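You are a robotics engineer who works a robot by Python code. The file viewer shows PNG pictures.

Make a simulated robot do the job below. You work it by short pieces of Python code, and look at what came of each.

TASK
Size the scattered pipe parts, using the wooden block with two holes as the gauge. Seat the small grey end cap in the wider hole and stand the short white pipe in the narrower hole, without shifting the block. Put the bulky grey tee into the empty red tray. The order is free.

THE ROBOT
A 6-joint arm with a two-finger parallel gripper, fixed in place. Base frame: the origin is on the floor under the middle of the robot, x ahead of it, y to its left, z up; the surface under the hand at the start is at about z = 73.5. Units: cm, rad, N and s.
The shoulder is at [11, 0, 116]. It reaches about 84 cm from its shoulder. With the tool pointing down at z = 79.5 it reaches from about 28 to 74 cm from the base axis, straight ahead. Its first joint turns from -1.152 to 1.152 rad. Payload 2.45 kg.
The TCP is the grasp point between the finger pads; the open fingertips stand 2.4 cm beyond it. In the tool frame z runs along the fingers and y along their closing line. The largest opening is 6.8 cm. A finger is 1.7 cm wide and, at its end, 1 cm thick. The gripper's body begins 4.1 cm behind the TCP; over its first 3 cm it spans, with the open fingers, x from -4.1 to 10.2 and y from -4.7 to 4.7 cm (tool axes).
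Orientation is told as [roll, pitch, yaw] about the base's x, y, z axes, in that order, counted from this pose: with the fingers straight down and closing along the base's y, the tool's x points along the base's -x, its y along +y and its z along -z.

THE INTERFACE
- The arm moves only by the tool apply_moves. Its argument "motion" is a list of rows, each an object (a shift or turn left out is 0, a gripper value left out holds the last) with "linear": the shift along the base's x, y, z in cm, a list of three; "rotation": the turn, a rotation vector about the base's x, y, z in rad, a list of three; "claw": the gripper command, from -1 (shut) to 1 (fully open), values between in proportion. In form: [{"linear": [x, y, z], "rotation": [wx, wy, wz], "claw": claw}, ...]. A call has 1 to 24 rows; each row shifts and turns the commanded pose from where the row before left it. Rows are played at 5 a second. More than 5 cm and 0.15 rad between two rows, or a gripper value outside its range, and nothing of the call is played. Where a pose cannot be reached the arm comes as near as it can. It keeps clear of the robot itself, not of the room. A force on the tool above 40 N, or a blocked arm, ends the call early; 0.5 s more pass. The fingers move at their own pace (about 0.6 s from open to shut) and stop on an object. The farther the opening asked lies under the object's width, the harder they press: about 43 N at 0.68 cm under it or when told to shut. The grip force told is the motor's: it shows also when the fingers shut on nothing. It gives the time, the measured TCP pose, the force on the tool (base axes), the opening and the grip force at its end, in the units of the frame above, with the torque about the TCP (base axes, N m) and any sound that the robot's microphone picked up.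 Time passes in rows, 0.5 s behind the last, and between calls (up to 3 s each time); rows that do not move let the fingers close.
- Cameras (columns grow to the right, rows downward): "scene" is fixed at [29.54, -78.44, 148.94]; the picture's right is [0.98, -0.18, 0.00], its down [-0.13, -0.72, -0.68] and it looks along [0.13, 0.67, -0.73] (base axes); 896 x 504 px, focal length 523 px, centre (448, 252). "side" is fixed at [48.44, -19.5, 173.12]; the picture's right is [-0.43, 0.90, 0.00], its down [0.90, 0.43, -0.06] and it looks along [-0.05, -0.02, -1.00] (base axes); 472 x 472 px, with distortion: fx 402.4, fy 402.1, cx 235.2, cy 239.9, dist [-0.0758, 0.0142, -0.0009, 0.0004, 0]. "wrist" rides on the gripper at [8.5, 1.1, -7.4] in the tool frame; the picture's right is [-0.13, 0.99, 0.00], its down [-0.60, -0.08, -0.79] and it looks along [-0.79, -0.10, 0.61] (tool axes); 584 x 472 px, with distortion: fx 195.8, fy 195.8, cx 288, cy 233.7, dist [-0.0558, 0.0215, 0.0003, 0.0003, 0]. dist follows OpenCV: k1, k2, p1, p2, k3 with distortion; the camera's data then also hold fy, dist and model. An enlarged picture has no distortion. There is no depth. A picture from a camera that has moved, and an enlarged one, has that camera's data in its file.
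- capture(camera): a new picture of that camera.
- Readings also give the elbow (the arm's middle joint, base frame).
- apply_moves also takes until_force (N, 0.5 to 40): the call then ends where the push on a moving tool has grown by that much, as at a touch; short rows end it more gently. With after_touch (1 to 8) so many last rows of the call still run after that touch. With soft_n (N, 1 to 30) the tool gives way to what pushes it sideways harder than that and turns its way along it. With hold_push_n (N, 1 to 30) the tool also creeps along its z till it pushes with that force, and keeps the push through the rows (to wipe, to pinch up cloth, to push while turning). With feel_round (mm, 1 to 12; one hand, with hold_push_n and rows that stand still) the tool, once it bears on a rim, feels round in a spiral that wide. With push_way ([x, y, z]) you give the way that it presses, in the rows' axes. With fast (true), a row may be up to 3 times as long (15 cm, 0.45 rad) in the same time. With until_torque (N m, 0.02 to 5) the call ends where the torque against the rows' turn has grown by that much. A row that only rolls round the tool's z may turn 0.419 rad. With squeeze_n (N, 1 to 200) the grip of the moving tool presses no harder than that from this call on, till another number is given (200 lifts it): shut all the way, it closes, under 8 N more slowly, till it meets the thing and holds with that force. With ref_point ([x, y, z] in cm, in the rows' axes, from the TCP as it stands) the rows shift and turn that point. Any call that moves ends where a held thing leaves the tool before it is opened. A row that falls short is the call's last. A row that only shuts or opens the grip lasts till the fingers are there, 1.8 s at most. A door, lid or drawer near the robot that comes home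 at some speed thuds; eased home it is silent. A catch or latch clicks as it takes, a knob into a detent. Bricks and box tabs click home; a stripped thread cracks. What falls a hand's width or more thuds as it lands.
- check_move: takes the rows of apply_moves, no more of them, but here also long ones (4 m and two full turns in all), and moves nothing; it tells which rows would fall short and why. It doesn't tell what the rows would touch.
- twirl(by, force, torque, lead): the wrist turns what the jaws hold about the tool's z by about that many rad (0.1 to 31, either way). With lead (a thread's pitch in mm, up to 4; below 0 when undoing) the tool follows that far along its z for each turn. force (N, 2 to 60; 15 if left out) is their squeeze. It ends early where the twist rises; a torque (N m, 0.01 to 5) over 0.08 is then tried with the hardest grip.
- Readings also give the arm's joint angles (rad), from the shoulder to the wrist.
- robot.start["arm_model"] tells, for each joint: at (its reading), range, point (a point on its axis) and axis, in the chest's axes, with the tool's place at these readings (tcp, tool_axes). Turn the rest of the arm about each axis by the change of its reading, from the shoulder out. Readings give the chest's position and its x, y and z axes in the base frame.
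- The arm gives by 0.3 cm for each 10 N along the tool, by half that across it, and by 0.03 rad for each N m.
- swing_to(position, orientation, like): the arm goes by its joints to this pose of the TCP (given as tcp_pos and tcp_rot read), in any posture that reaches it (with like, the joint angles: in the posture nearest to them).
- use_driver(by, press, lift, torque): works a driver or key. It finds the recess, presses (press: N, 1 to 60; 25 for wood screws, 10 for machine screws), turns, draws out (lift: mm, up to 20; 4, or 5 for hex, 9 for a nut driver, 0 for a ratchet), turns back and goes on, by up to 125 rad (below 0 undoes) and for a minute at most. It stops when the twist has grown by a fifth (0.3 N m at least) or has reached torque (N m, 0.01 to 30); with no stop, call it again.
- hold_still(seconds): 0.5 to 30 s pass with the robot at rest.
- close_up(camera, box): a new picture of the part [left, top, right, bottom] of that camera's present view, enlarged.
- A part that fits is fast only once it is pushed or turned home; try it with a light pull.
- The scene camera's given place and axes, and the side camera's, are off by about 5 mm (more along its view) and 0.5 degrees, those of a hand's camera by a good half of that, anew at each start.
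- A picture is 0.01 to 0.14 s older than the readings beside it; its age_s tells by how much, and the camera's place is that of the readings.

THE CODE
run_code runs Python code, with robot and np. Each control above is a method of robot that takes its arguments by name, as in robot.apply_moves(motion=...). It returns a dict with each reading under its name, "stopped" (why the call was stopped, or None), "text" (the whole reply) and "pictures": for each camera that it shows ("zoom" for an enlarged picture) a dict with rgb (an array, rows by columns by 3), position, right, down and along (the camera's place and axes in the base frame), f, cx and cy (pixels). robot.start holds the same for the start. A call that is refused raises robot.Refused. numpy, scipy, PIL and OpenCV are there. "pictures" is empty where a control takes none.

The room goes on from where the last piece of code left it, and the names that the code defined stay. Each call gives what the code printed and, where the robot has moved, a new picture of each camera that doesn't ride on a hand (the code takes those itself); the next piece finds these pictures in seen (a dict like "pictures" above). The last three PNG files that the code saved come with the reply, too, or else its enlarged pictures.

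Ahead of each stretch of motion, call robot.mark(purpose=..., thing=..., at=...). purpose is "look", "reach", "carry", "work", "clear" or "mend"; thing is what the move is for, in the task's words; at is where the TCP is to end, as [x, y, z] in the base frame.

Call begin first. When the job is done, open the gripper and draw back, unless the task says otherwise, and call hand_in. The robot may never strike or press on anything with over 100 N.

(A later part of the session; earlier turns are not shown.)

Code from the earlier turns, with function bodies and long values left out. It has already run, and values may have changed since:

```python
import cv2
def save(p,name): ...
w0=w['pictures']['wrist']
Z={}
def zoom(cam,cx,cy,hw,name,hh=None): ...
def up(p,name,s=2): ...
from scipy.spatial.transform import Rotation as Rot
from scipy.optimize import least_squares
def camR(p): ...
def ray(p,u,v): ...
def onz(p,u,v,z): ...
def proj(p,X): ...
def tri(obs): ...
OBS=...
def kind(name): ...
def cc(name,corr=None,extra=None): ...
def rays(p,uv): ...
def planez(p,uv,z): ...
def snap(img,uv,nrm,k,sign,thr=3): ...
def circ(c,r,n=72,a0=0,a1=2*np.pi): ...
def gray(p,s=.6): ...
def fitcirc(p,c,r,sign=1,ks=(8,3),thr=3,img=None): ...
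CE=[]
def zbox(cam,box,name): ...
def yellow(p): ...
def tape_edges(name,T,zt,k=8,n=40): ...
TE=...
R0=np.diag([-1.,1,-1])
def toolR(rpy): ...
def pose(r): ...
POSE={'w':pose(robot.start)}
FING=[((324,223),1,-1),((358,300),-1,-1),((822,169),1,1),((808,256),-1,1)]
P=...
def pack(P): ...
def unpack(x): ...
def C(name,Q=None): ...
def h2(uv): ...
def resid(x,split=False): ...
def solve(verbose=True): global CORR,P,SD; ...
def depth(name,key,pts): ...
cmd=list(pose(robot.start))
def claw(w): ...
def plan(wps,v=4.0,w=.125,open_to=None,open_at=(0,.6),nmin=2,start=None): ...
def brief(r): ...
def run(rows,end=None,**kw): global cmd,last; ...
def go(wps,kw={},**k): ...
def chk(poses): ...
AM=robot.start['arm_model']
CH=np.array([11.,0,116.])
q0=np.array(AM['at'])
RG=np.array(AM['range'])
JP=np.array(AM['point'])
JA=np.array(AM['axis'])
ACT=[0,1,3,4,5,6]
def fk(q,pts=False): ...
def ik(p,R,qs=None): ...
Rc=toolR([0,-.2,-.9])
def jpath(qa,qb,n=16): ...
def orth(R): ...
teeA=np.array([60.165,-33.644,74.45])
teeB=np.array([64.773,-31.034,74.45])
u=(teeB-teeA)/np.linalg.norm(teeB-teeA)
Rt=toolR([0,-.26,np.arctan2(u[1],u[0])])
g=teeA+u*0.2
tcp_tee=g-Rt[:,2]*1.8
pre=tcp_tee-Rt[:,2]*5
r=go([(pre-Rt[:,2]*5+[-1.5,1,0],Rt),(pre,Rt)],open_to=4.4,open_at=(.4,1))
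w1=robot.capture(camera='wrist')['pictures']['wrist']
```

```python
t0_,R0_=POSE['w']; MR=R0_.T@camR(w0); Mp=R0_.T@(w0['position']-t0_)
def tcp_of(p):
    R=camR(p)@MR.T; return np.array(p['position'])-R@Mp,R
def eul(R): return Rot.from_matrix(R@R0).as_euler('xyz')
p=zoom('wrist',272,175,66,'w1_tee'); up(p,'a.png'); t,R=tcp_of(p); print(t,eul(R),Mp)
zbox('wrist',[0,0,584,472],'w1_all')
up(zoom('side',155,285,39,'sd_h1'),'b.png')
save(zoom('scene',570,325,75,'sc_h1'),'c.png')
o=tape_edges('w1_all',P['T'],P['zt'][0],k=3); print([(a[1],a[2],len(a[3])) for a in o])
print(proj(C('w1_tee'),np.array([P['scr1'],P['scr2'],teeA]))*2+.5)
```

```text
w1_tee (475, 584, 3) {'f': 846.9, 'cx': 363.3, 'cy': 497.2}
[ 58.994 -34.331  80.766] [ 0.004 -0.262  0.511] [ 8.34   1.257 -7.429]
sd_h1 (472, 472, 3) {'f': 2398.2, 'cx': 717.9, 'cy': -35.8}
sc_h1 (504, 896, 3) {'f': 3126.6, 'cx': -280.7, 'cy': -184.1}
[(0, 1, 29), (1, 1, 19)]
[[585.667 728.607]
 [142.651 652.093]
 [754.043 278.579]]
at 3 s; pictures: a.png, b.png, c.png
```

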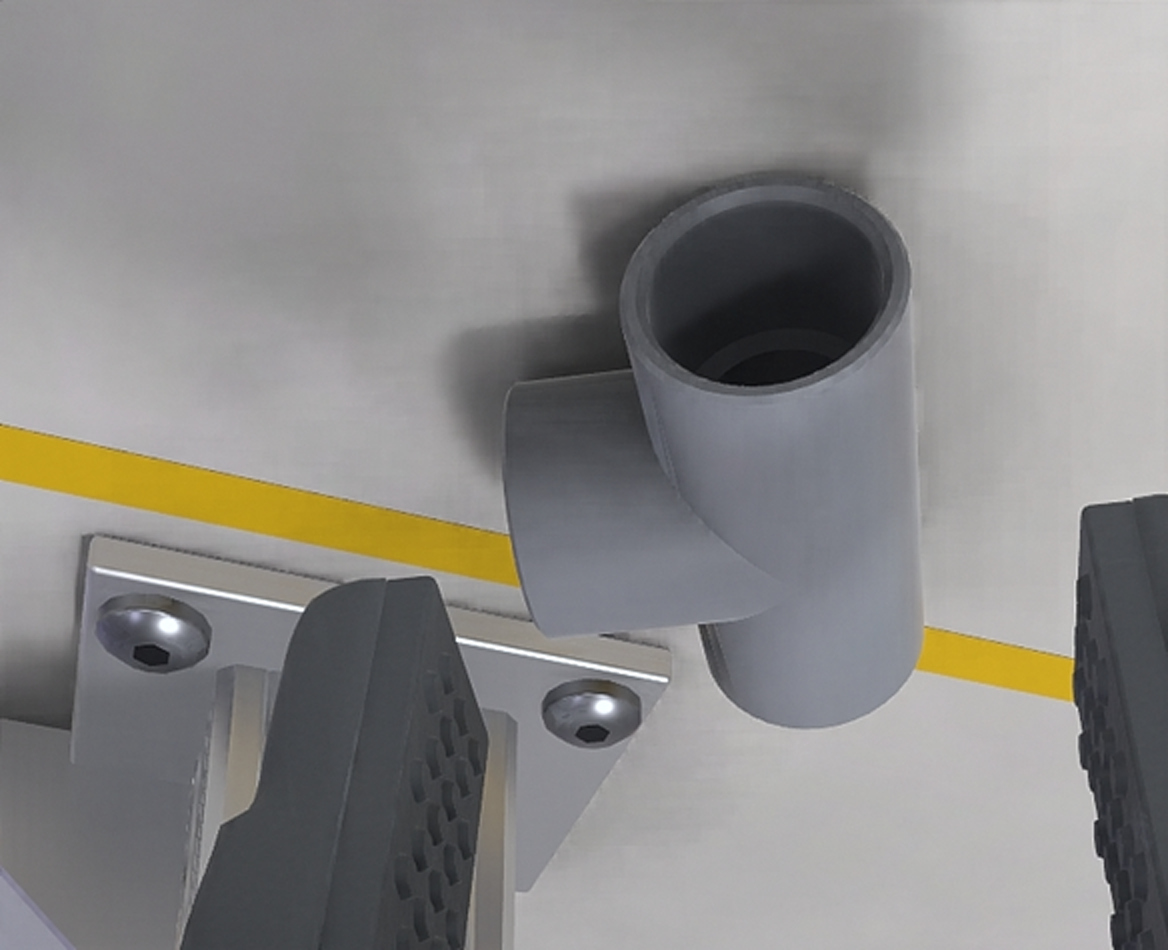

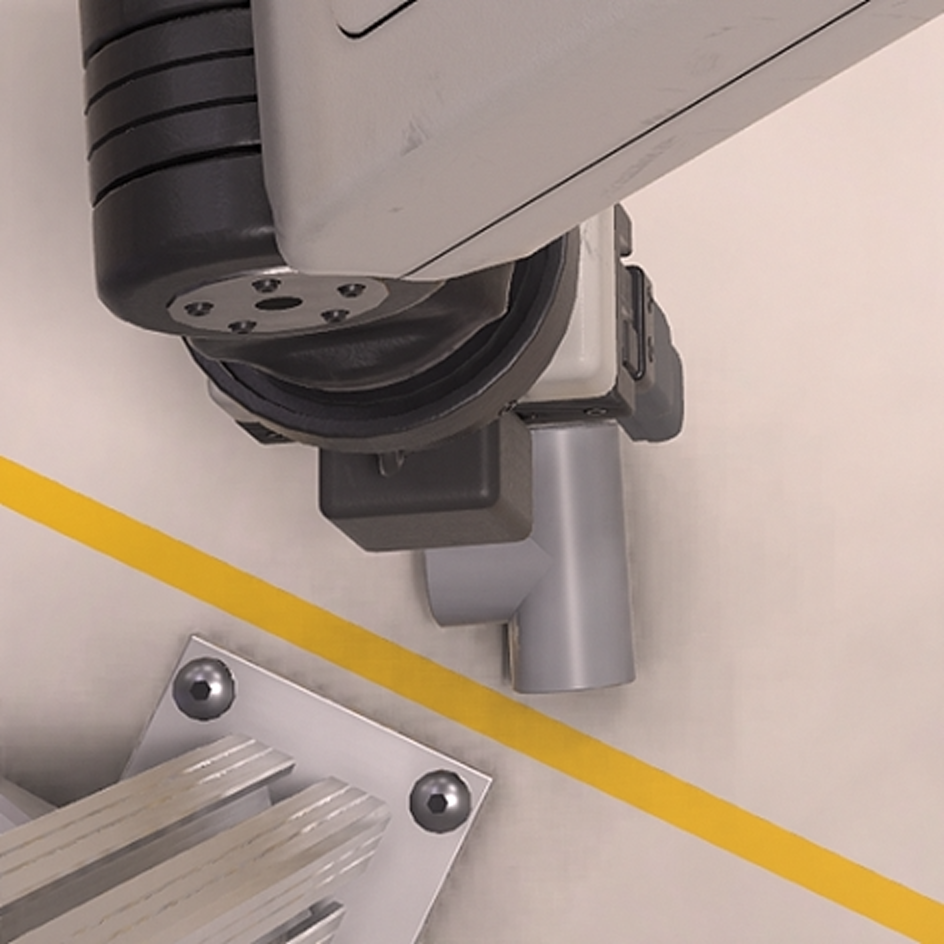

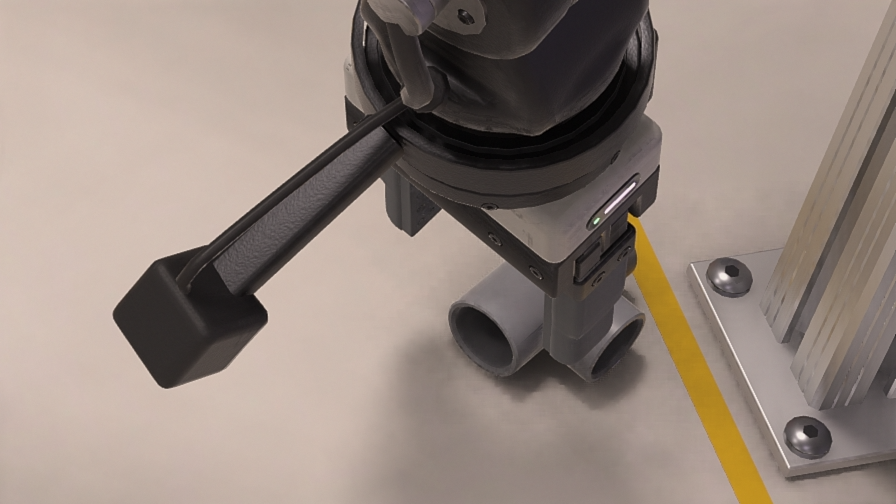

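```python
RD={'w':pose(robot.start),'w1':POSE['w1']}
for k,p in [('w',w0),('w1',w1)]:
    t,R=RD[k]; print(R.T@(p['position']-t)); print((R.T@camR(p)).T.round(4).tolist())
Mp=np.array([8.47,1.12,-7.39]); MR=Rot.from_matrix([RD['w'][1].T@camR(w0),RD['w1'][1].T@camR(w1)]).mean().as_matrix()
POSE['w']=tcp_of(w0); print(POSE['w'][0],tcp_of(w1)[0],cmd[0])
import inspect
_res0=resid
def resid(x,split=False):
    r=_res0(x,True); Q=unpack(x)
    r['prior']=np.concatenate([Q['sc']/[.4,.4,.7,.007,.007,.007],Q['sd']/[.4,.4,.7,.007,.007,.007],Q['w']/[.25,.25,.35,.005,.005,.005]]+[Q[k]/[.06,.06,.06,.002,.002,.002] for k in Q if k.startswith('e_')])
    return r if split else np.concatenate(list(r.values()))
TE+=o; P['e_w1']=np.zeros(6)
OBS['scr1'].append(('w1_tee',*h2((591,733)))); OBS['scr2'].append(('w1_tee',*h2((152,655))))
solve()
OBS['teeA'].append(('w1_tee',*h2((765,285))))
for k in ['teeA','teeB','teeC']: print(k,*tri([(C(n),u_,v_) for n,u_,v_ in OBS[k]]))
```

```text
[ 8.34   1.257 -7.429]
[[-0.1289, 0.9917, 0.0026], [-0.6038, -0.0764, -0.7935], [-0.7866, -0.1039, 0.6086]]
[ 8.369  1.096 -7.357]
[[-0.1315, 0.9913, 0.0018], [-0.604, -0.0787, -0.7931], [-0.7861, -0.1054, 0.6091]]
[ 39.953 -24.335 106.591] [ 59.026 -34.147  80.841] [ 58.818 -34.407  81.021]
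sc [ 0.136 -0.726  0.644 -0.007  0.002 -0.003] +- [0.214 0.19  0.273 0.002 0.002 0.002]
sd [-0.087  0.171 -0.511 -0.     0.005  0.   ] +- [0.281 0.268 0.288 0.003 0.003 0.003]
w [-0.28  -0.013  0.46  -0.009  0.002  0.001] +- [0.039 0.056 0.127 0.002 0.003 0.002]
T [ 50.254 -33.843   0.001  15.961  19.453   0.87 ] +- [0.119 0.074 0.003 0.053 0.065 0.01 ]
zt [73.346] +- [0.133]
zb [77.343] +- [0.133]
wide [ 41.081 -22.514   1.271] +- [0.107 0.068 0.006]
narrow [ 39.621 -16.176   1.011] +- [0.109 0.076 0.005]
cap [ 51.804 -50.939   1.026] +- [0.138 0.105 0.005]
zc [75.287] +- [0.132]
fing [0.771 3.413 2.38 ] +- [0.021 0.033 0.049]
sym [ 1.856 -4.89   2.833  1.555] +- [0.181 0.107 0.088 0.049]
scr1 [ 68.206 -32.34   74.228] +- [0.147 0.084 0.135]
scr2 [ 68.219 -37.734  74.226] +- [0.15  0.088 0.132]
e_w [-0.019  0.013 -0.021  0.001 -0.    -0.001] +- [0.058 0.057 0.061 0.002 0.002 0.002]
e_w1 [ 0.01  -0.021  0.015 -0.001 -0.001  0.001] +- [0.056 0.061 0.06  0.002 0.002 0.002]
{'prior': 3.9, 'widesc_block': 0.9, 'widesd_block': 0.6, 'widew_block': 0.6, 'narrowsc_block': 1.1, 'narrowsd_block': 0.7, 'narroww_block': 0.7, 'capsc_cap': 1.9, 'capsd_cap': 2.5, 'capw_cap': 1.3, 'sc_all01': 0.4, 'sc_all0-1': 0.4, 'sc_all11': 0.9, 'sc_all1-1': 0.6, 'sd_all01': 1.0, 'sd_all0-1': 0.4, 'sd_all11': 0.7, 'sd_all1-1': 1.7, 'w_all01': 1.2, 'w_all0-1': 0.3, 'w_all11': 0.3, 'w_all1-1': 1.1, 'w1_all01': 0.6, 'w1_all11': 0.5, 'scr1': 0.8, 'scr2': 0.7, 'fing': 1.6, 'sym': 0.4, 'x0': 0.0}
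teeA [ 60.221 -33.398  74.554] [0.036 0.032 0.022 0.014]
teeB [ 64.822 -30.792  74.491] [0.013 0.006 0.008]
teeC [ 63.815 -34.428  74.593] [0.024 0.024 0.029]
at 3 s; pictures: none, as the robot has not moved
```

```python
Mp=np.array([8.45,1.13,-7.39])
cmd=[(RD['w1'][0]+tcp_of(w1)[0])/2,Rt]
teeA=np.array([60.22,-33.40,74.58]); tcp_tee=teeA+u*0.25-Rt[:,2]*1.75
robot.mark(purpose='reach',thing='bulky grey tee',at=tcp_tee.tolist())
r=go([(tcp_tee,Rt)],v=2.0,kw=dict(until_force=8))
print(tcp_tee)
if not r['stopped']:
    r=run([{'claw':-1}],squeeze_n=25)
p=zoom('wrist',292,215,90,'w2_tee'); up(p,'a.png'); print(tcp_of(p)[0])
```

```text
t: 5.0
tcp_pos: [59.93, -33.72, 76.29]
tcp_rot: [0.0, -0.264, 0.512]
force: [-0.3, 0.1, 0.4]
ft_torque: [0.01, 0.01, -0.03]
gripper_width: 4.38
gripper_force: 0.1
joint angles: [0.674, 1.471, 0.0, 0.911, 0.384, 0.693, -1.475]
elbow: [36.03, -19.7, 116.37]
joints allow a turn about the tool's z of: [4.363, -1.396]
chest position: [11.0, 0.06, 116.13]
chest axes: [[1.0, 0.0, 0.0], [0.0, 1.0, 0.0], [0.0, 0.0, 1.0]]
[ 60.046 -33.499  76.271]
t: 5.9
tcp_pos: [59.93, -33.71, 76.28]
tcp_rot: [0.0, -0.264, 0.512]
force: [-0.3, 0.6, 0.0]
mean force: [-0.07, -0.3, 0.33]
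ft_torque: [0.01, 0.0, 0.02]
gripper_width: 2.42
gripper_force: 15.6
joint angles: [0.674, 1.471, 0.0, 0.911, 0.384, 0.695, -1.475]
elbow: [36.03, -19.7, 116.37]
joints allow a turn about the tool's z of: [4.363, -1.396]
chest position: [11.0, 0.06, 116.13]
chest axes: [[1.0, 0.0, 0.0], [0.0, 1.0, 0.0], [0.0, 0.0, 1.0]]
w2_tee (475, 584, 3) {'f': 621.7, 'cx': 278.9, 'cy': 298.6}
[ 59.943 -33.666  76.323]
at 6 s; pictures: scene, side, a.png
```

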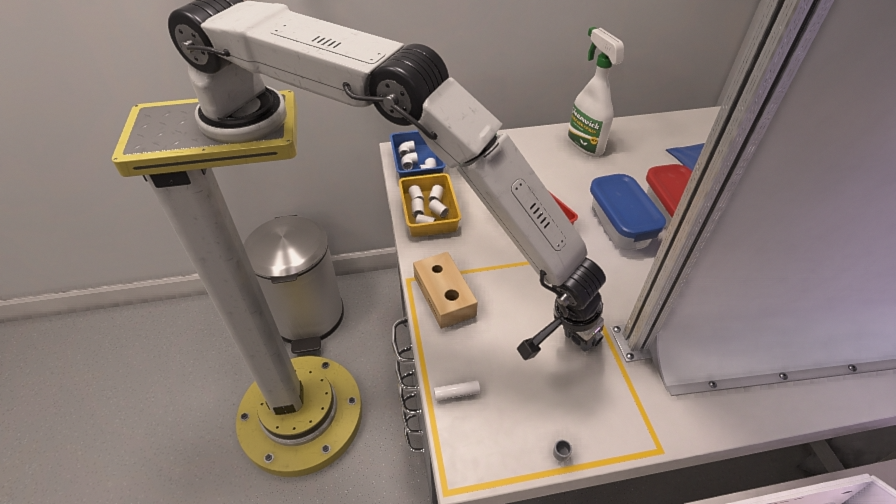

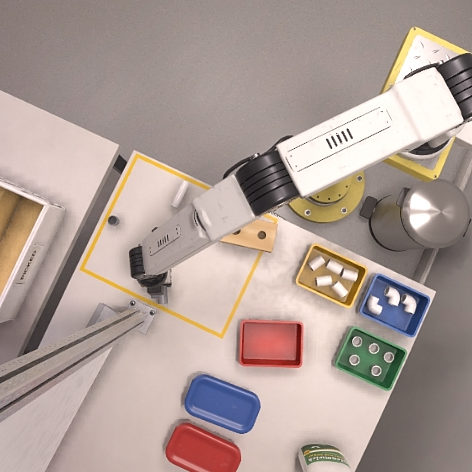

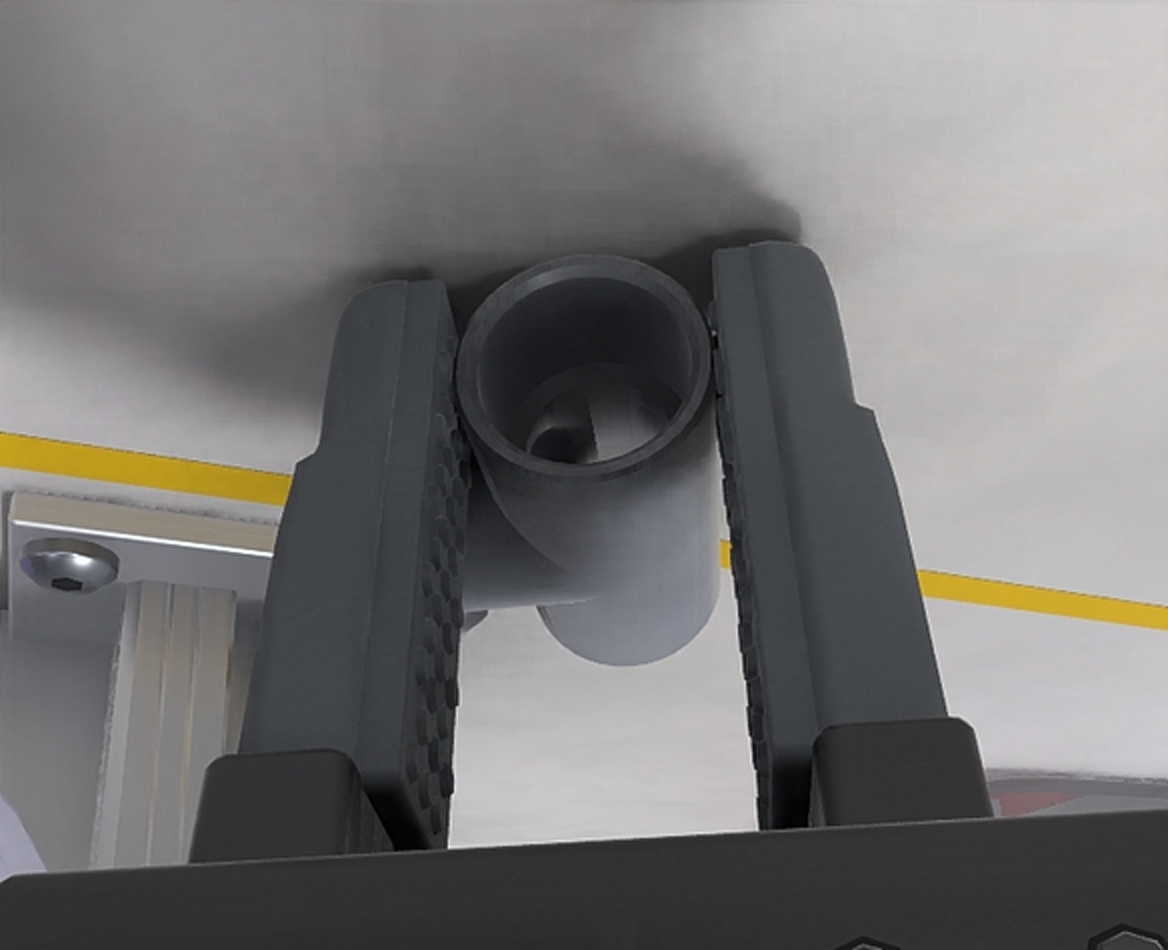

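```python
cmd=[np.array([59.93,-33.70,76.33]),Rt]
pl=np.array([59.65,-3.55,76.45])
robot.mark(purpose='carry',thing='bulky grey tee',at=pl.tolist())
r=go([([59.2,-33.0,80.5],Rt),([58.8,-26,84],Rt),([59.4,-9,84],Rt),([59.65,-3.9,81.8],Rt),(pl+[0,0,1.2],Rt)])
if not r['stopped']:
    r=go([(pl-[0,0,.3],Rt)],v=.35,kw=dict(until_force=2.5))
p=zoom('wrist',292,215,130,'w3_tee'); up(p,'a.png'); print(tcp_of(p)[0])
save(zoom('scene',530,200,75,'sc_h3'),'b.png')
```

```text
t: 8.7
tcp_pos: [59.62, -3.46, 77.67]
tcp_rot: [0.0, -0.262, 0.512]
force: [-0.1, 0.2, -0.6]
ft_torque: [-0.02, 0.0, 0.0]
gripper_width: 2.41
gripper_force: 25.1
joint angles: [0.126, 1.161, 0.0, 1.623, 0.827, 0.209, -1.436]
elbow: [40.88, -3.76, 126.14]
joints allow a turn about the tool's z of: [4.363, -1.571]
chest position: [11.0, 0.06, 116.13]
chest axes: [[1.0, 0.0, 0.0], [0.0, 1.0, 0.0], [0.0, 0.0, 1.0]]
t: 10.4
tcp_pos: [59.65, -3.52, 76.65]
tcp_rot: [0.0, -0.264, 0.512]
force: [-0.2, 1.6, 0.2]
ft_torque: [0.0, 0.0, 0.03]
gripper_width: 2.41
gripper_force: 25.0
joint angles: [0.127, 1.196, 0.0, 1.595, 0.855, 0.206, -1.468]
elbow: [41.42, -3.87, 124.86]
joints allow a turn about the tool's z of: [4.538, -1.571]
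chest position: [11.0, 0.06, 116.13]
chest axes: [[1.0, 0.0, 0.0], [0.0, 1.0, 0.0], [0.0, 0.0, 1.0]]
stopped in row 6: the force on the tool changed by as much as was asked; the commanded pose now lies on the row's line, as far along as the tool got
w3_tee (475, 584, 3) {'f': 425.2, 'cx': 283.0, 'cy': 280.0}
[59.674 -3.464 76.725]
sc_h3 (504, 896, 3) {'f': 3126.6, 'cx': -41.8, 'cy': 562.6}
at 10 s; pictures: scene, side, a.png, b.png
```

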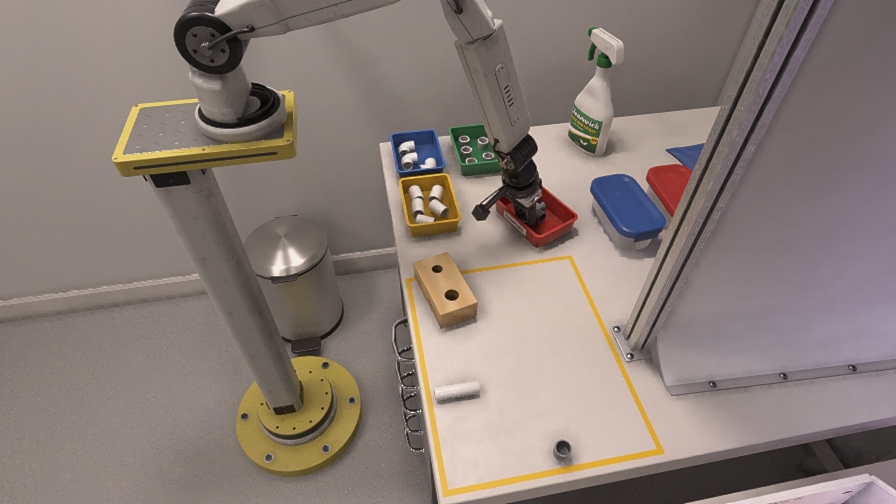

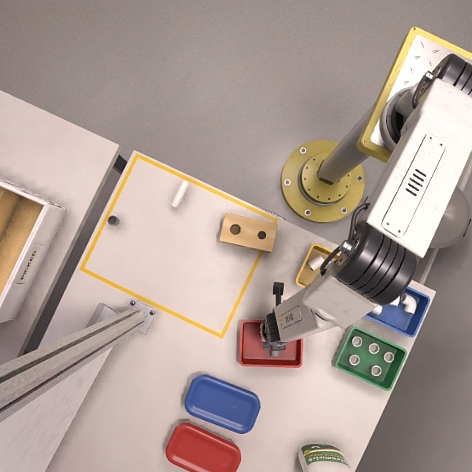

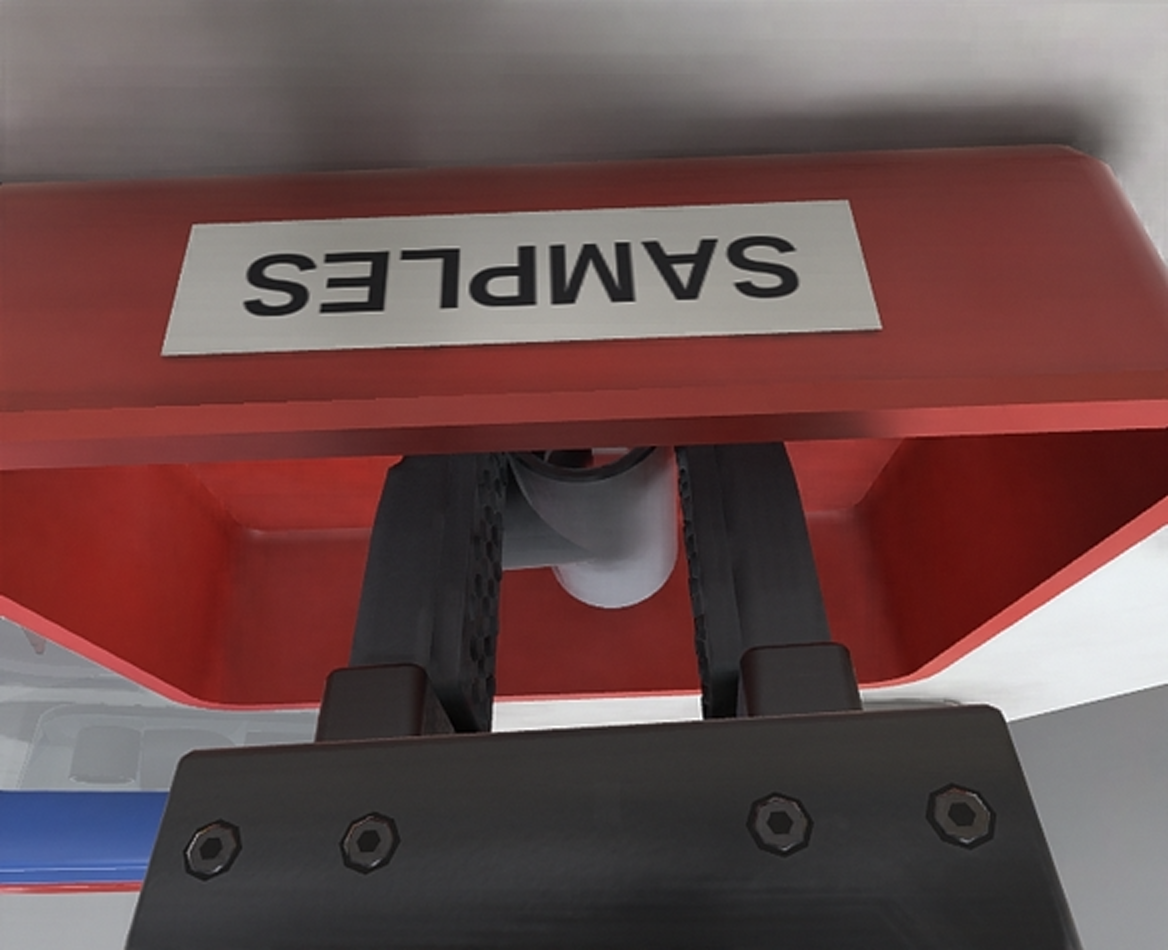

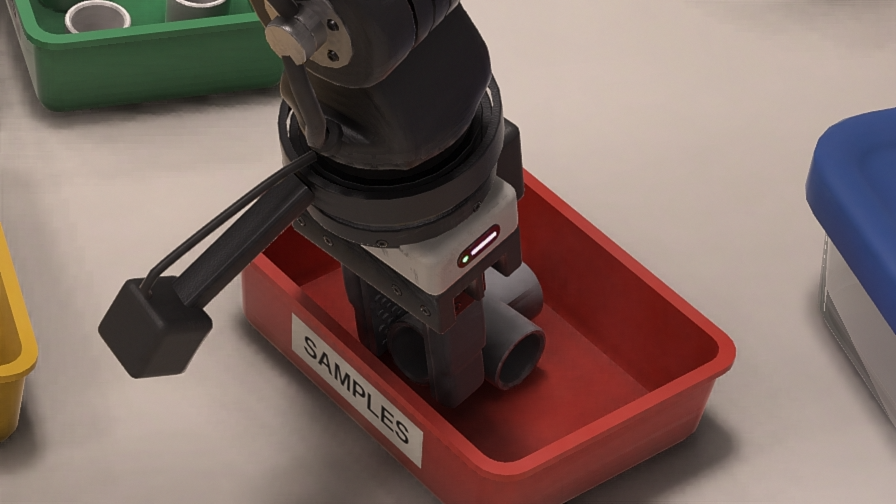

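```python
cmd=[np.array([59.65,-3.52,76.68]),Rt]
Rc=toolR([0,-.21,-.8])
capc=np.r_[P['cap'][:2],P['zc'][0]-.8]; tcp_cap=capc-2.4*Rc[:,2]
robot.mark(purpose='clear',thing='bulky grey tee',at=[59.5,-3.8,82.5])
rows,end=plan([([59.6,-3.6,80],Rt),([59.5,-3.8,82.5],Rt)])
rows2,end2=plan([([58.5,-9,84.5],toolR([0,-.25,.35])),(tcp_cap+[.3,4,7.5],toolR([0,-.21,-.7])),(tcp_cap+[0,0,3.5],Rc)],start=end,open_to=4.4)
print(len(rows),len(rows2),robot.check_move(motion=(rows+rows2))['text'])
r=run([{'claw':claw(4.4)}]+rows,end)
robot.mark(purpose='reach',thing='small grey end cap',at=tcp_cap.tolist())
r=run(rows2,end2); RD['w4']=pose(r)
p=zoom('wrist',292,175,60,'w4_cap'); up(p,'a.png'); print(tcp_of(p)[0],eul(tcp_of(p)[1]),cmd[0])
up(zbox('wrist',[0,0,584,472],'w4_all'),'b.png')
```

```text
3 15 every row is in reach
t: 11.9
tcp_pos: [59.62, -3.88, 82.44]
tcp_rot: [0.0, -0.264, 0.512]
force: [0.3, 0.0, 0.6]
ft_torque: [-0.02, -0.01, 0.01]
gripper_width: 4.4
gripper_force: 0.1
joint angles: [0.134, 1.03, 0.0, 1.703, 0.679, 0.25, -1.293]
elbow: [39.5, -3.91, 129.91]
joints allow a turn about the tool's z of: [4.189, -1.745]
chest position: [11.0, 0.06, 116.13]
chest axes: [[1.0, 0.0, 0.0], [0.0, 1.0, 0.0], [0.0, 0.0, 1.0]]
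t: 15.2
tcp_pos: [51.48, -50.8, 80.37]
tcp_rot: [0.0, -0.207, -0.799]
force: [-0.6, -0.1, 0.8]
ft_torque: [-0.03, 0.02, 0.02]
gripper_width: 4.4
gripper_force: 0.1
joint angles: [0.904, 1.499, 0.0, 0.698, 0.033, 0.74, -0.126]
elbow: [30.56, -24.94, 115.42]
joints allow a turn about the tool's z of: [3.142, -2.793]
chest position: [11.0, 0.06, 116.13]
chest axes: [[1.0, 0.0, 0.0], [0.0, 1.0, 0.0], [0.0, 0.0, 1.0]]
w4_cap (475, 584, 3) {'f': 934.2, 'cx': 272.3, 'cy': 522.5}
[ 51.421 -50.765  80.271] [-0.    -0.205 -0.796] [ 51.455 -50.58   80.334]
at 15 s; pictures: scene, side, a.png, b.png
```

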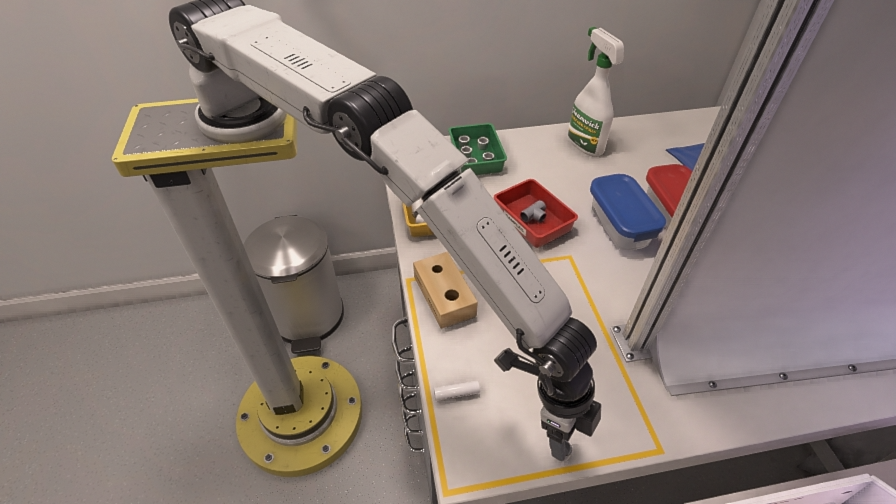

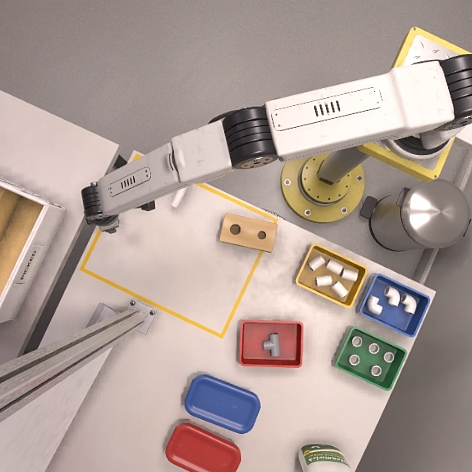

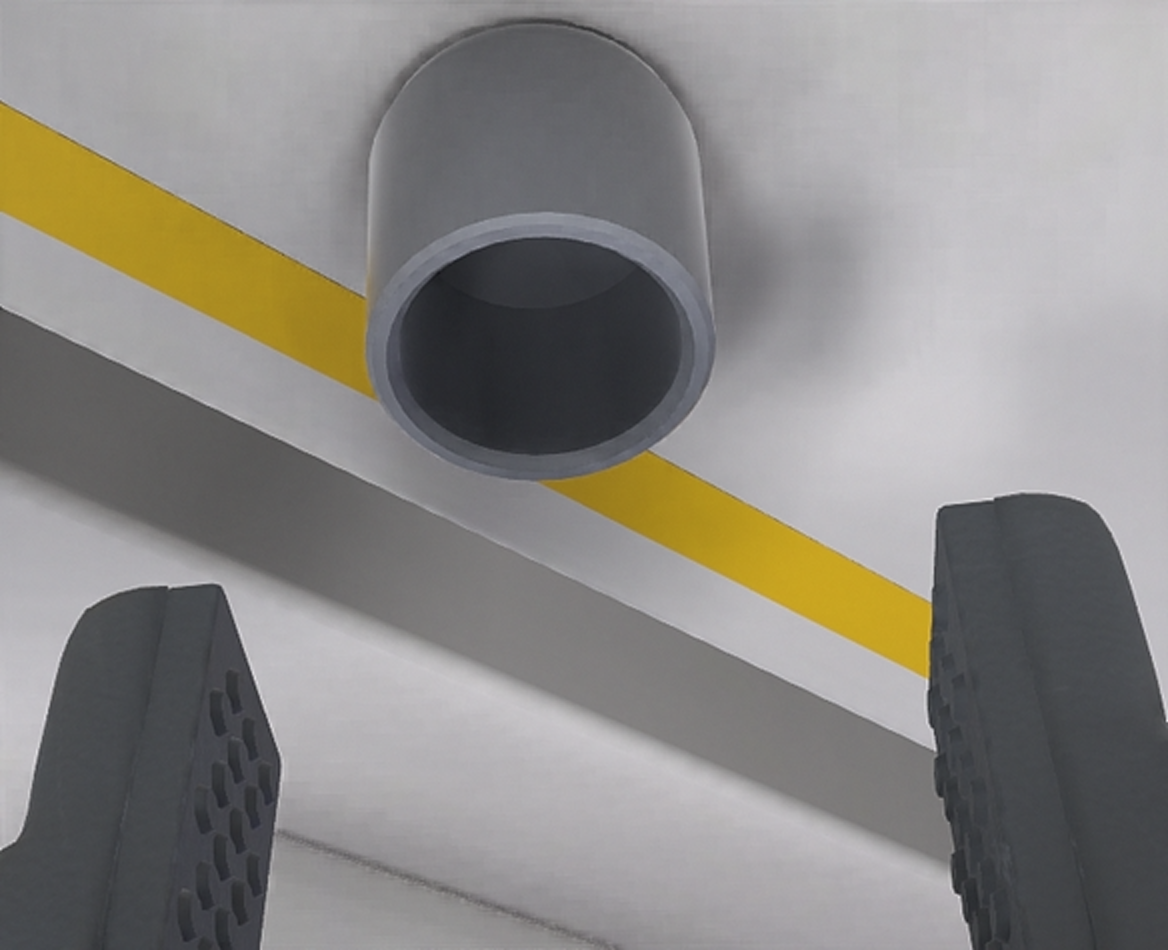

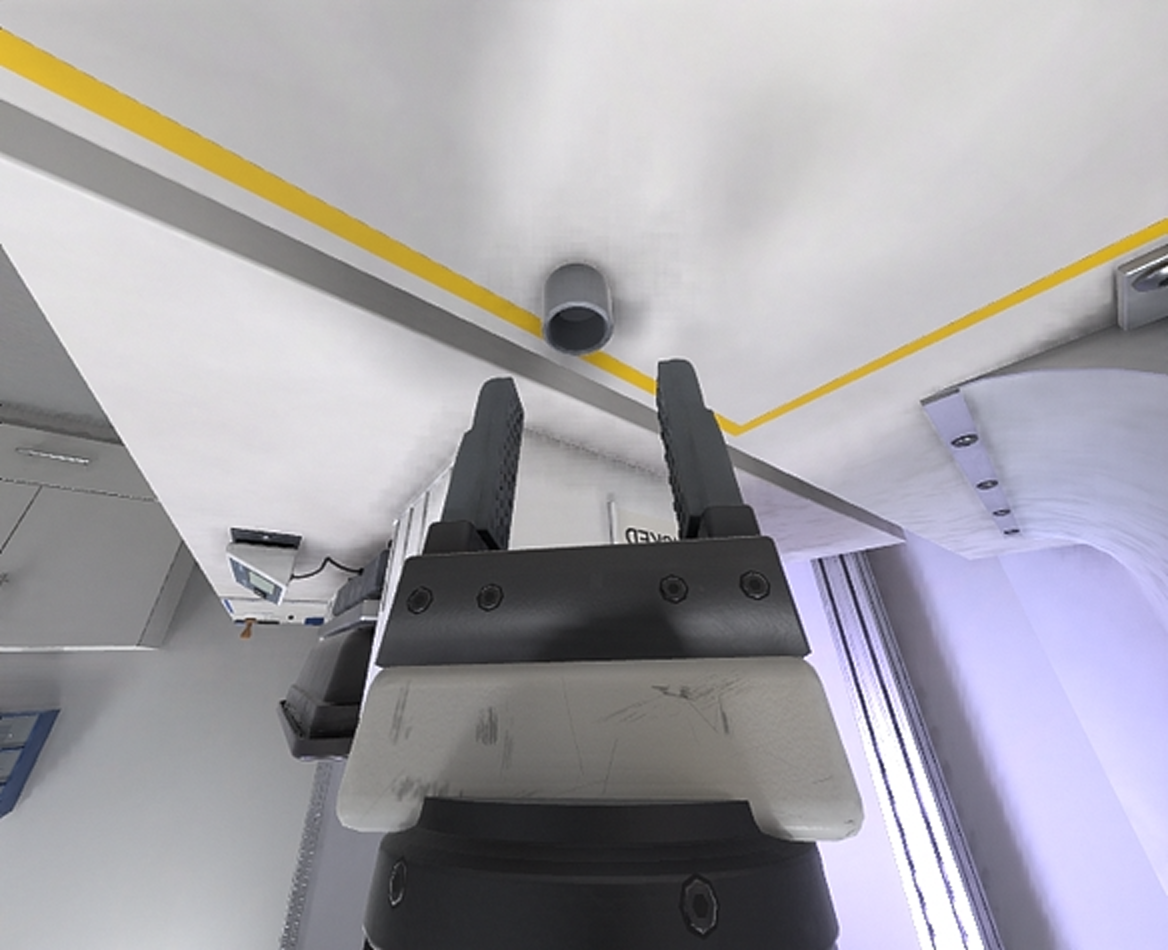

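```python
o=tape_edges('w4_all',P['T'],P['zt'][0],k=4); print([(a[1],a[2],len(a[3])) for a in o]); TE+=o; P['e_w4']=np.zeros(6)
c,rr,e=fitcirc(C('w4_cap'),onz(C('w4_cap'),*h2((541,350)),P['zc'][0]),1.0,ks=(5,2)); print(c,rr,len(e))
CE.append(('cap','w4_cap',e))
solve()
from scipy.spatial import ConvexHull
def solid(base,axis,prof,n=96):
    axis=np.array(axis,float)/np.linalg.norm(axis); a=np.cross(axis,[.3,.9,.1]);a/=np.linalg.norm(a);b=np.cross(axis,a)
    t=np.linspace(0,2*np.pi,n,endpoint=False); ring=np.outer(np.cos(t),a)+np.outer(np.sin(t),b)
    return [np.array(base)+h*axis+r*ring for h,r in prof]
def hull(p,rings):
    uv=proj(p,np.vstack(rings)); h=ConvexHull(uv); return uv[h.vertices],h.equations
def sdist(p,rings,pts):
    _,E=hull(p,rings); return (pts@E[:,:2].T+E[:,2]).max(1)
def outline(p,rings,n=120):
    V,E=hull(p,rings); V=np.vstack([V,V[:1]]); s=np.r_[0,np.cumsum(np.linalg.norm(np.diff(V,axis=0),axis=1))]; t=np.linspace(0,s[-1],n,endpoint=False)
    uv=np.c_[np.interp(t,s,V[:,0]),np.interp(t,s,V[:,1])]; return uv,E[(uv@E[:,:2].T+E[:,2]).argmax(1),:2]
def draw(p,curves,name,s=2,pts=None,crop=None,gam=1):
    im=cv2.resize(p['rgb'],None,fx=s,fy=s,interpolation=cv2.INTER_CUBIC); im=((im/255.)**gam*255).astype(np.uint8)
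    cols=[(255,0,0),(0,255,0),(0,128,255),(255,0,255),(255,255,0),(0,255,255)]
    for i,X in enumerate(curves):
        for q in (proj(p,X)+.5)*s-.5: cv2.circle(im,tuple(int(v) for v in np.round(q*16)),14,cols[i%6],-1,cv2.LINE_AA,4)
    if pts is not None:
        for q in (pts+.5)*s-.5: cv2.circle(im,tuple(int(v) for v in np.round(q*16)),24,(255,255,255),-1,cv2.LINE_AA,4)
    if crop: im=im[crop[1]*s:crop[3]*s,crop[0]*s:crop[2]*s]
    save(im,name)
p=C('w4_cap')
def capm(q): return solid([q[0],q[1],P['zt'][0]],[0,0,1],[(q[4],q[2]),(q[3]-.04,q[2]),(q[3],q[2]-.04)])
q=np.array([*P['cap'][:2],1.23,2.,.15]); g=gray(p)
for k in (5,2.5):
    e=snap(g,*outline(p,capm(q)),k,0,3); s=least_squares(lambda q:sdist(p,capm(q),e),q,loss='cauchy',f_scale=.5,diff_step=1e-5); q=s.x; print(q,np.median(np.abs(s.fun)))
draw(p,capm(q)[:2],'a.png')
```

```text
[(0, 1, 16), (1, -1, 7)]
[ 51.661 -51.353  75.287] 1.02508011866648 71
sc [-0.121 -0.845  0.171 -0.008  0.003 -0.001] +- [0.179 0.186 0.214 0.002 0.002 0.002]
sd [-0.02   0.035 -0.971  0.001  0.005  0.002] +- [0.276 0.257 0.244 0.003 0.003 0.002]
w [-0.263  0.045  0.117 -0.01   0.     0.002] +- [0.036 0.054 0.117 0.002 0.002 0.002]
T [ 50.023 -33.957  -0.     16.013  19.513   0.87 ] +- [0.097 0.06  0.002 0.044 0.053 0.01 ]
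zt [73.474] +- [0.114]
zb [77.492] +- [0.119]
wide [ 40.841 -22.572   1.275] +- [0.098 0.062 0.005]
narrow [ 39.386 -16.212   1.014] +- [0.105 0.071 0.005]
cap [ 51.55  -51.115   1.03 ] +- [0.097 0.078 0.005]
zc [75.457] +- [0.112]
fing [0.792 3.504 2.384] +- [0.02  0.036 0.05 ]
sym [ 1.846 -5.063  2.943  1.616] +- [0.173 0.103 0.081 0.045]
scr1 [ 68.035 -32.478  74.363] +- [0.121 0.071 0.118]
scr2 [ 68.039 -37.892  74.364] +- [0.119 0.073 0.116]
e_w [-0.045 -0.021 -0.018  0.     0.    -0.   ] +- [0.068 0.058 0.06  0.002 0.002 0.002]
e_w1 [ 0.016 -0.031  0.008 -0.002 -0.001  0.   ] +- [0.055 0.067 0.05  0.002 0.002 0.002]
e_w4 [ 0.022  0.055  0.001  0.001 -0.002 -0.001] +- [0.056 0.085 0.051 0.002 0.002 0.002]
{'prior': 4.3, 'widesc_block': 0.9, 'widesd_block': 0.8, 'widew_block': 0.5, 'narrowsc_block': 1.0, 'narrowsd_block': 0.7, 'narroww_block': 0.7, 'capsc_cap': 2.0, 'capsd_cap': 2.7, 'capw_cap': 1.1, 'capw4_cap': 1.8, 'sc_all01': 0.5, 'sc_all0-1': 0.3, 'sc_all11': 0.9, 'sc_all1-1': 0.8, 'sd_all01': 1.1, 'sd_all0-1': 0.2, 'sd_all11': 0.7, 'sd_all1-1': 2.4, 'w_all01': 1.0, 'w_all0-1': 0.3, 'w_all11': 0.5, 'w_all1-1': 0.4, 'w1_all01': 0.6, 'w1_all11': 0.5, 'w4_all01': 0.2, 'w4_all1-1': 1.1, 'scr1': 0.8, 'scr2': 0.6, 'fing': 3.8, 'sym': 0.6, 'x0': 0.0}
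[ 51.474 -51.017   1.248   2.104   0.346] 1.0659734288306026
[ 46.788 -45.1     0.304   9.842   9.378] 0.4495633705456612
at 15 s; pictures: a.png
```

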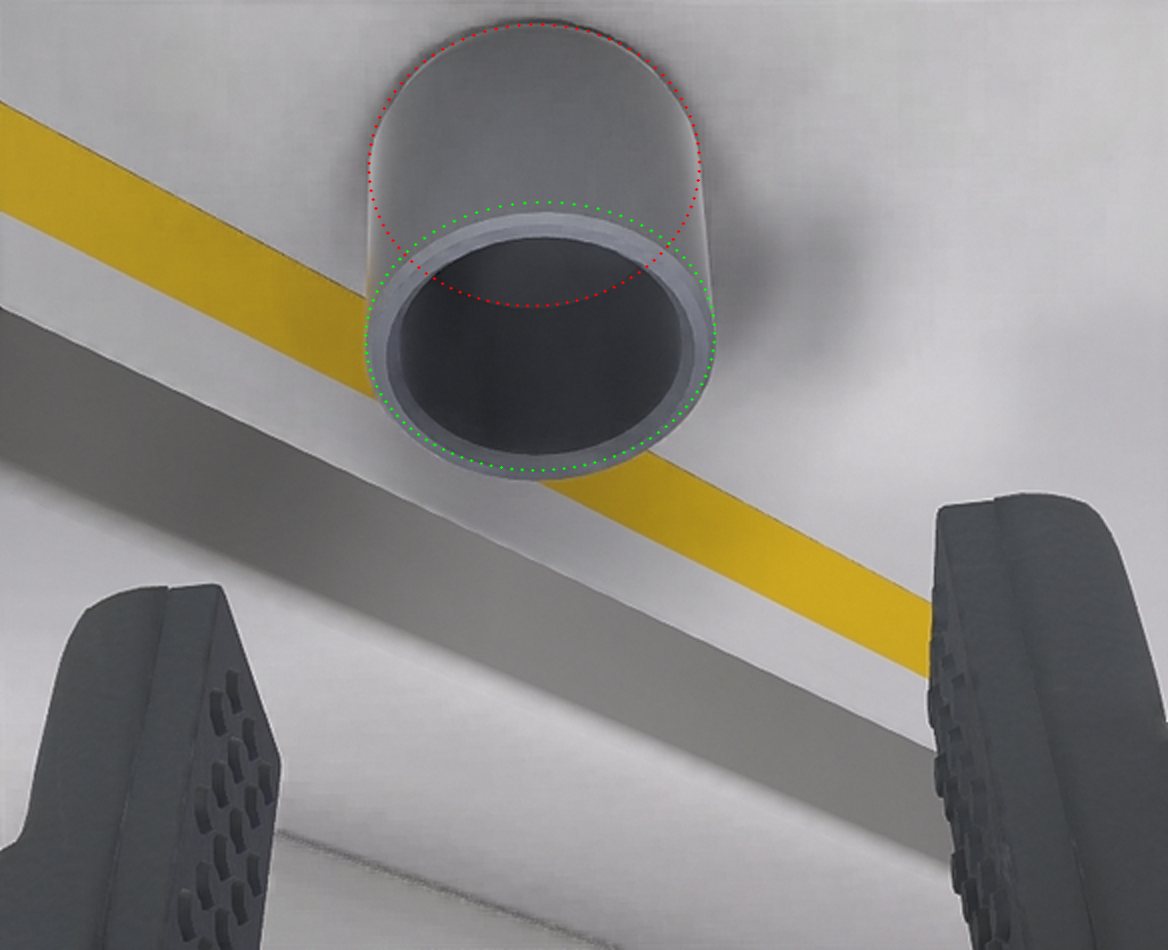

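```python
FING2=[('w1_tee',4.38,(431,577),1,-1),('w1_tee',4.38,(489,742),-1,-1),('w1_tee',4.38,(1083,508),1,1),
('w4_cap',4.40,(219,585),1,-1),('w4_cap',4.40,(282,765),-1,-1),('w4_cap',4.40,(938,508),1,1),('w2_tee',2.42,(443,281),1,-1),('w2_tee',2.42,(713,251),1,1)]+[('w_fing',6.79,uv,sx,sy) for uv,sx,sy in FING]
POSE['w']=tcp_of(w0)
_res1=resid
def resid(x,split=False):
    r=_res1(x,True); Q=unpack(x); f=Q['fing']; o=[]
    for n,w_,uv,sx,sy in FING2:
        t,R=tcp_of(Z[n]); o.append(proj(cc(n,Q),t+R@[sx*f[0],sy*(w_/2+f[1]-3.395),f[2]])[0]-h2(uv))
    r['fing']=np.concatenate(o+[(f-[.82,3.45,2.38])/[.05,.1,.05]])
    return r if split else np.concatenate(list(r.values()))
solve()
p=C('w4_cap')
def capm(q): return solid([*P['cap'][:2],P['zt'][0]],[0,0,1],[(q[2],q[0]),(q[1]-.04,q[0]),(q[1],q[0]-.04)])
q=np.array([1.25,2.1,.15]); g=gray(p)
for k in (5,2.5):
    e=snap(g,*outline(p,capm(q)),k,0,3); s=least_squares(lambda q:sdist(p,capm(q),e),q,loss='cauchy',f_scale=.5,diff_step=1e-5); q=s.x; print(q,np.median(np.abs(s.fun)))
draw(p,capm(q)[:2],'a.png')
```

```text
sc [-0.154 -0.814  0.18  -0.008  0.003 -0.001] +- [0.172 0.182 0.2   0.002 0.002 0.002]
sd [-0.026  0.02  -0.946  0.001  0.005  0.002] +- [0.276 0.254 0.23  0.003 0.003 0.002]
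w [-0.276  0.002  0.116 -0.01  -0.     0.002] +- [0.029 0.049 0.087 0.002 0.002 0.001]
T [ 50.004 -33.966  -0.001  16.016  19.517   0.87 ] +- [0.082 0.056 0.002 0.044 0.052 0.01 ]
zt [73.433] +- [0.105]
zb [77.453] +- [0.109]
wide [ 40.824 -22.577   1.275] +- [0.081 0.057 0.005]
narrow [ 39.37  -16.215   1.014] +- [0.087 0.067 0.005]
cap [ 51.526 -51.127   1.03 ] +- [0.083 0.074 0.005]
zc [75.416] +- [0.102]
fing [0.82  3.504 2.383] +- [0.01  0.017 0.049]
sym [ 1.872 -5.036  2.935  1.611] +- [0.117 0.079 0.056 0.031]
scr1 [ 68.019 -32.493  74.323] +- [0.111 0.065 0.109]
scr2 [ 68.021 -37.907  74.323] +- [0.109 0.067 0.106]
e_w [-0.038 -0.017 -0.018  0.001  0.    -0.   ] +- [0.063 0.056 0.059 0.002 0.002 0.002]
e_w1 [ 0.014 -0.026  0.007 -0.002 -0.001  0.001] +- [0.054 0.06  0.05  0.002 0.002 0.002]
e_w4 [ 0.021  0.041  0.002  0.001 -0.002 -0.001] +- [0.054 0.068 0.05  0.002 0.002 0.002]
{'prior': 4.2, 'widesc_block': 1.0, 'widesd_block': 0.8, 'widew_block': 0.5, 'narrowsc_block': 1.0, 'narrowsd_block': 0.7, 'narroww_block': 0.7, 'capsc_cap': 2.0, 'capsd_cap': 2.6, 'capw_cap': 1.1, 'capw4_cap': 1.8, 'sc_all01': 0.5, 'sc_all0-1': 0.3, 'sc_all11': 0.9, 'sc_all1-1': 0.8, 'sd_all01': 1.1, 'sd_all0-1': 0.2, 'sd_all11': 0.7, 'sd_all1-1': 2.4, 'w_all01': 1.0, 'w_all0-1': 0.3, 'w_all11': 0.5, 'w_all1-1': 0.4, 'w1_all01': 0.6, 'w1_all11': 0.5, 'w4_all01': 0.2, 'w4_all1-1': 1.1, 'scr1': 0.8, 'scr2': 0.6, 'fing': 3.5, 'sym': 0.6, 'x0': 0.0}
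[1.263 2.064 0.185] 0.36459039578208774
[1.263 2.063 0.166] 0.2992853682908958
at 15 s; pictures: a.png
```

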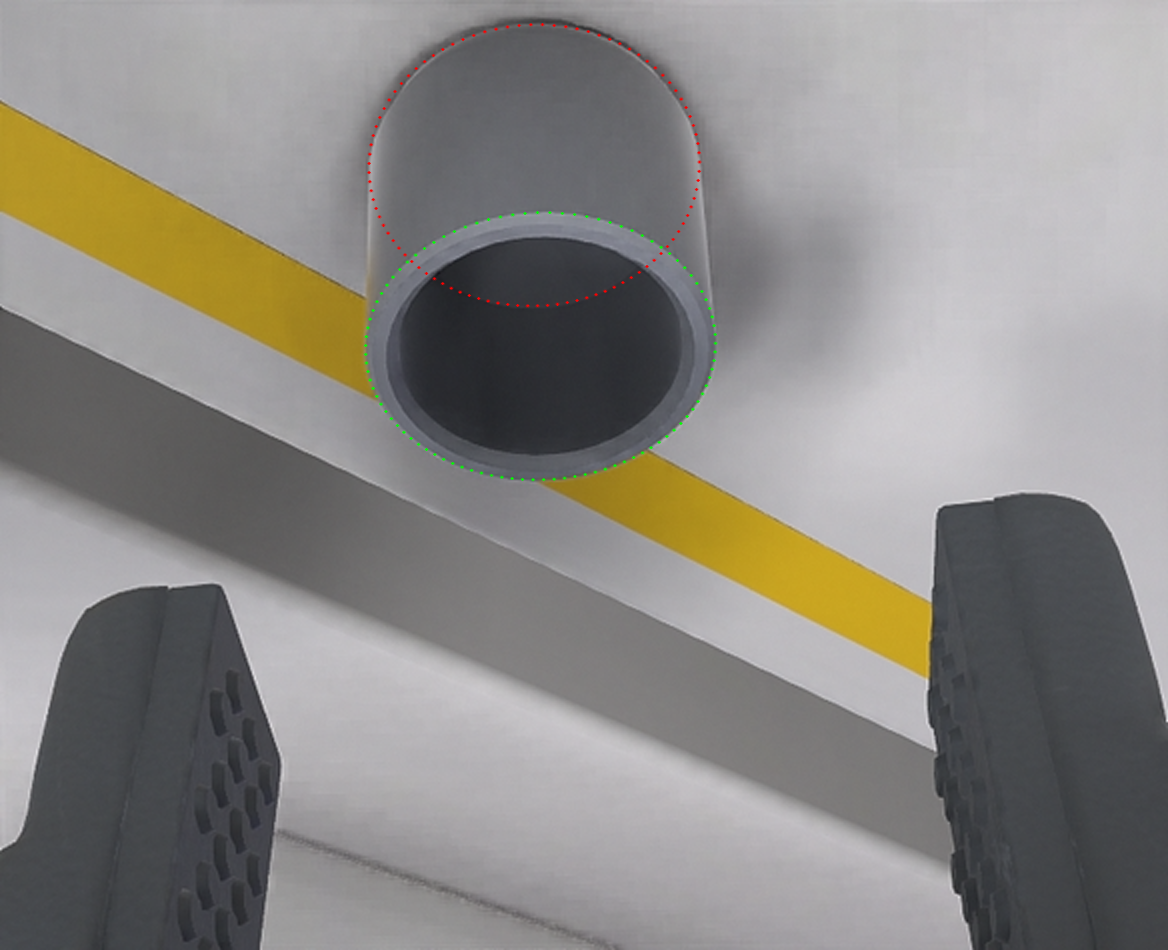

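```python
def tool_true(name):
    a=cc(name,P); b=C(name); t,R=tcp_of(Z[name]); D=camR(b)@camR(a).T
    return b['position']+D@(t-a['position']),D@R
t,R=tool_true('w4_cap'); print(t,eul(R),RD['w4'][0])
tcp_cap=np.r_[P['cap'][:2],P['zt'][0]+2.06-.9]-2.4*Rc[:,2]; print(tcp_cap,tcp_cap-t)
cmd=[t.copy(),Rc]
robot.mark(purpose='reach',thing='small grey end cap',at=tcp_cap.tolist())
r=go([(tcp_cap,Rc)],v=1.6); RD['w5']=pose(r)
p=zoom('wrist',292,185,60,'w5_cap'); print(tcp_of(p)[0],eul(tcp_of(p)[1]))
zbox('wrist',[0,0,584,472],'w5_all')
c,rr,e=fitcirc(C('w5_cap'),np.r_[P['cap'][:2],P['zc']],1.03,ks=(10,5,2)); print(c,rr,len(e))
draw(C('w5_cap'),[circ(c,rr)],'a.png')
t5,R5=tcp_of(p); print('cap in tool',R5.T@(c-t5), c-(t5+2.4*R5[:,2]))
```

```text
[ 51.446 -50.727  80.28 ] [ 0.001 -0.205 -0.797] [ 51.48 -50.8   80.37]
[ 51.177 -50.768  76.941] [-0.269 -0.041 -3.34 ]
t: 16.4
tcp_pos: [51.2, -50.56, 77.05]
tcp_rot: [0.0, -0.207, -0.797]
force: [0.1, -0.2, 0.1]
ft_torque: [0.03, 0.02, -0.01]
gripper_width: 4.4
gripper_force: 0.0
joint angles: [0.906, 1.604, 0.0, 0.593, 0.033, 0.742, -0.129]
elbow: [30.72, -24.63, 112.41]
joints allow a turn about the tool's z of: [3.142, -2.793]
chest position: [11.0, 0.06, 116.13]
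chest axes: [[1.0, 0.0, 0.0], [0.0, 1.0, 0.0], [0.0, 0.0, 1.0]]
w5_cap (475, 584, 3) {'f': 936.1, 'cx': 272.5, 'cy': 474.4}
[ 51.27  -50.658  77.021] [ 0.002 -0.206 -0.796]
[ 51.602 -51.218  75.416] 1.0293666485305561 72
cap in tool [-0.291 -0.159  1.7  ] [-0.015 -0.214  0.744]
at 16 s; pictures: scene, side, a.png
```

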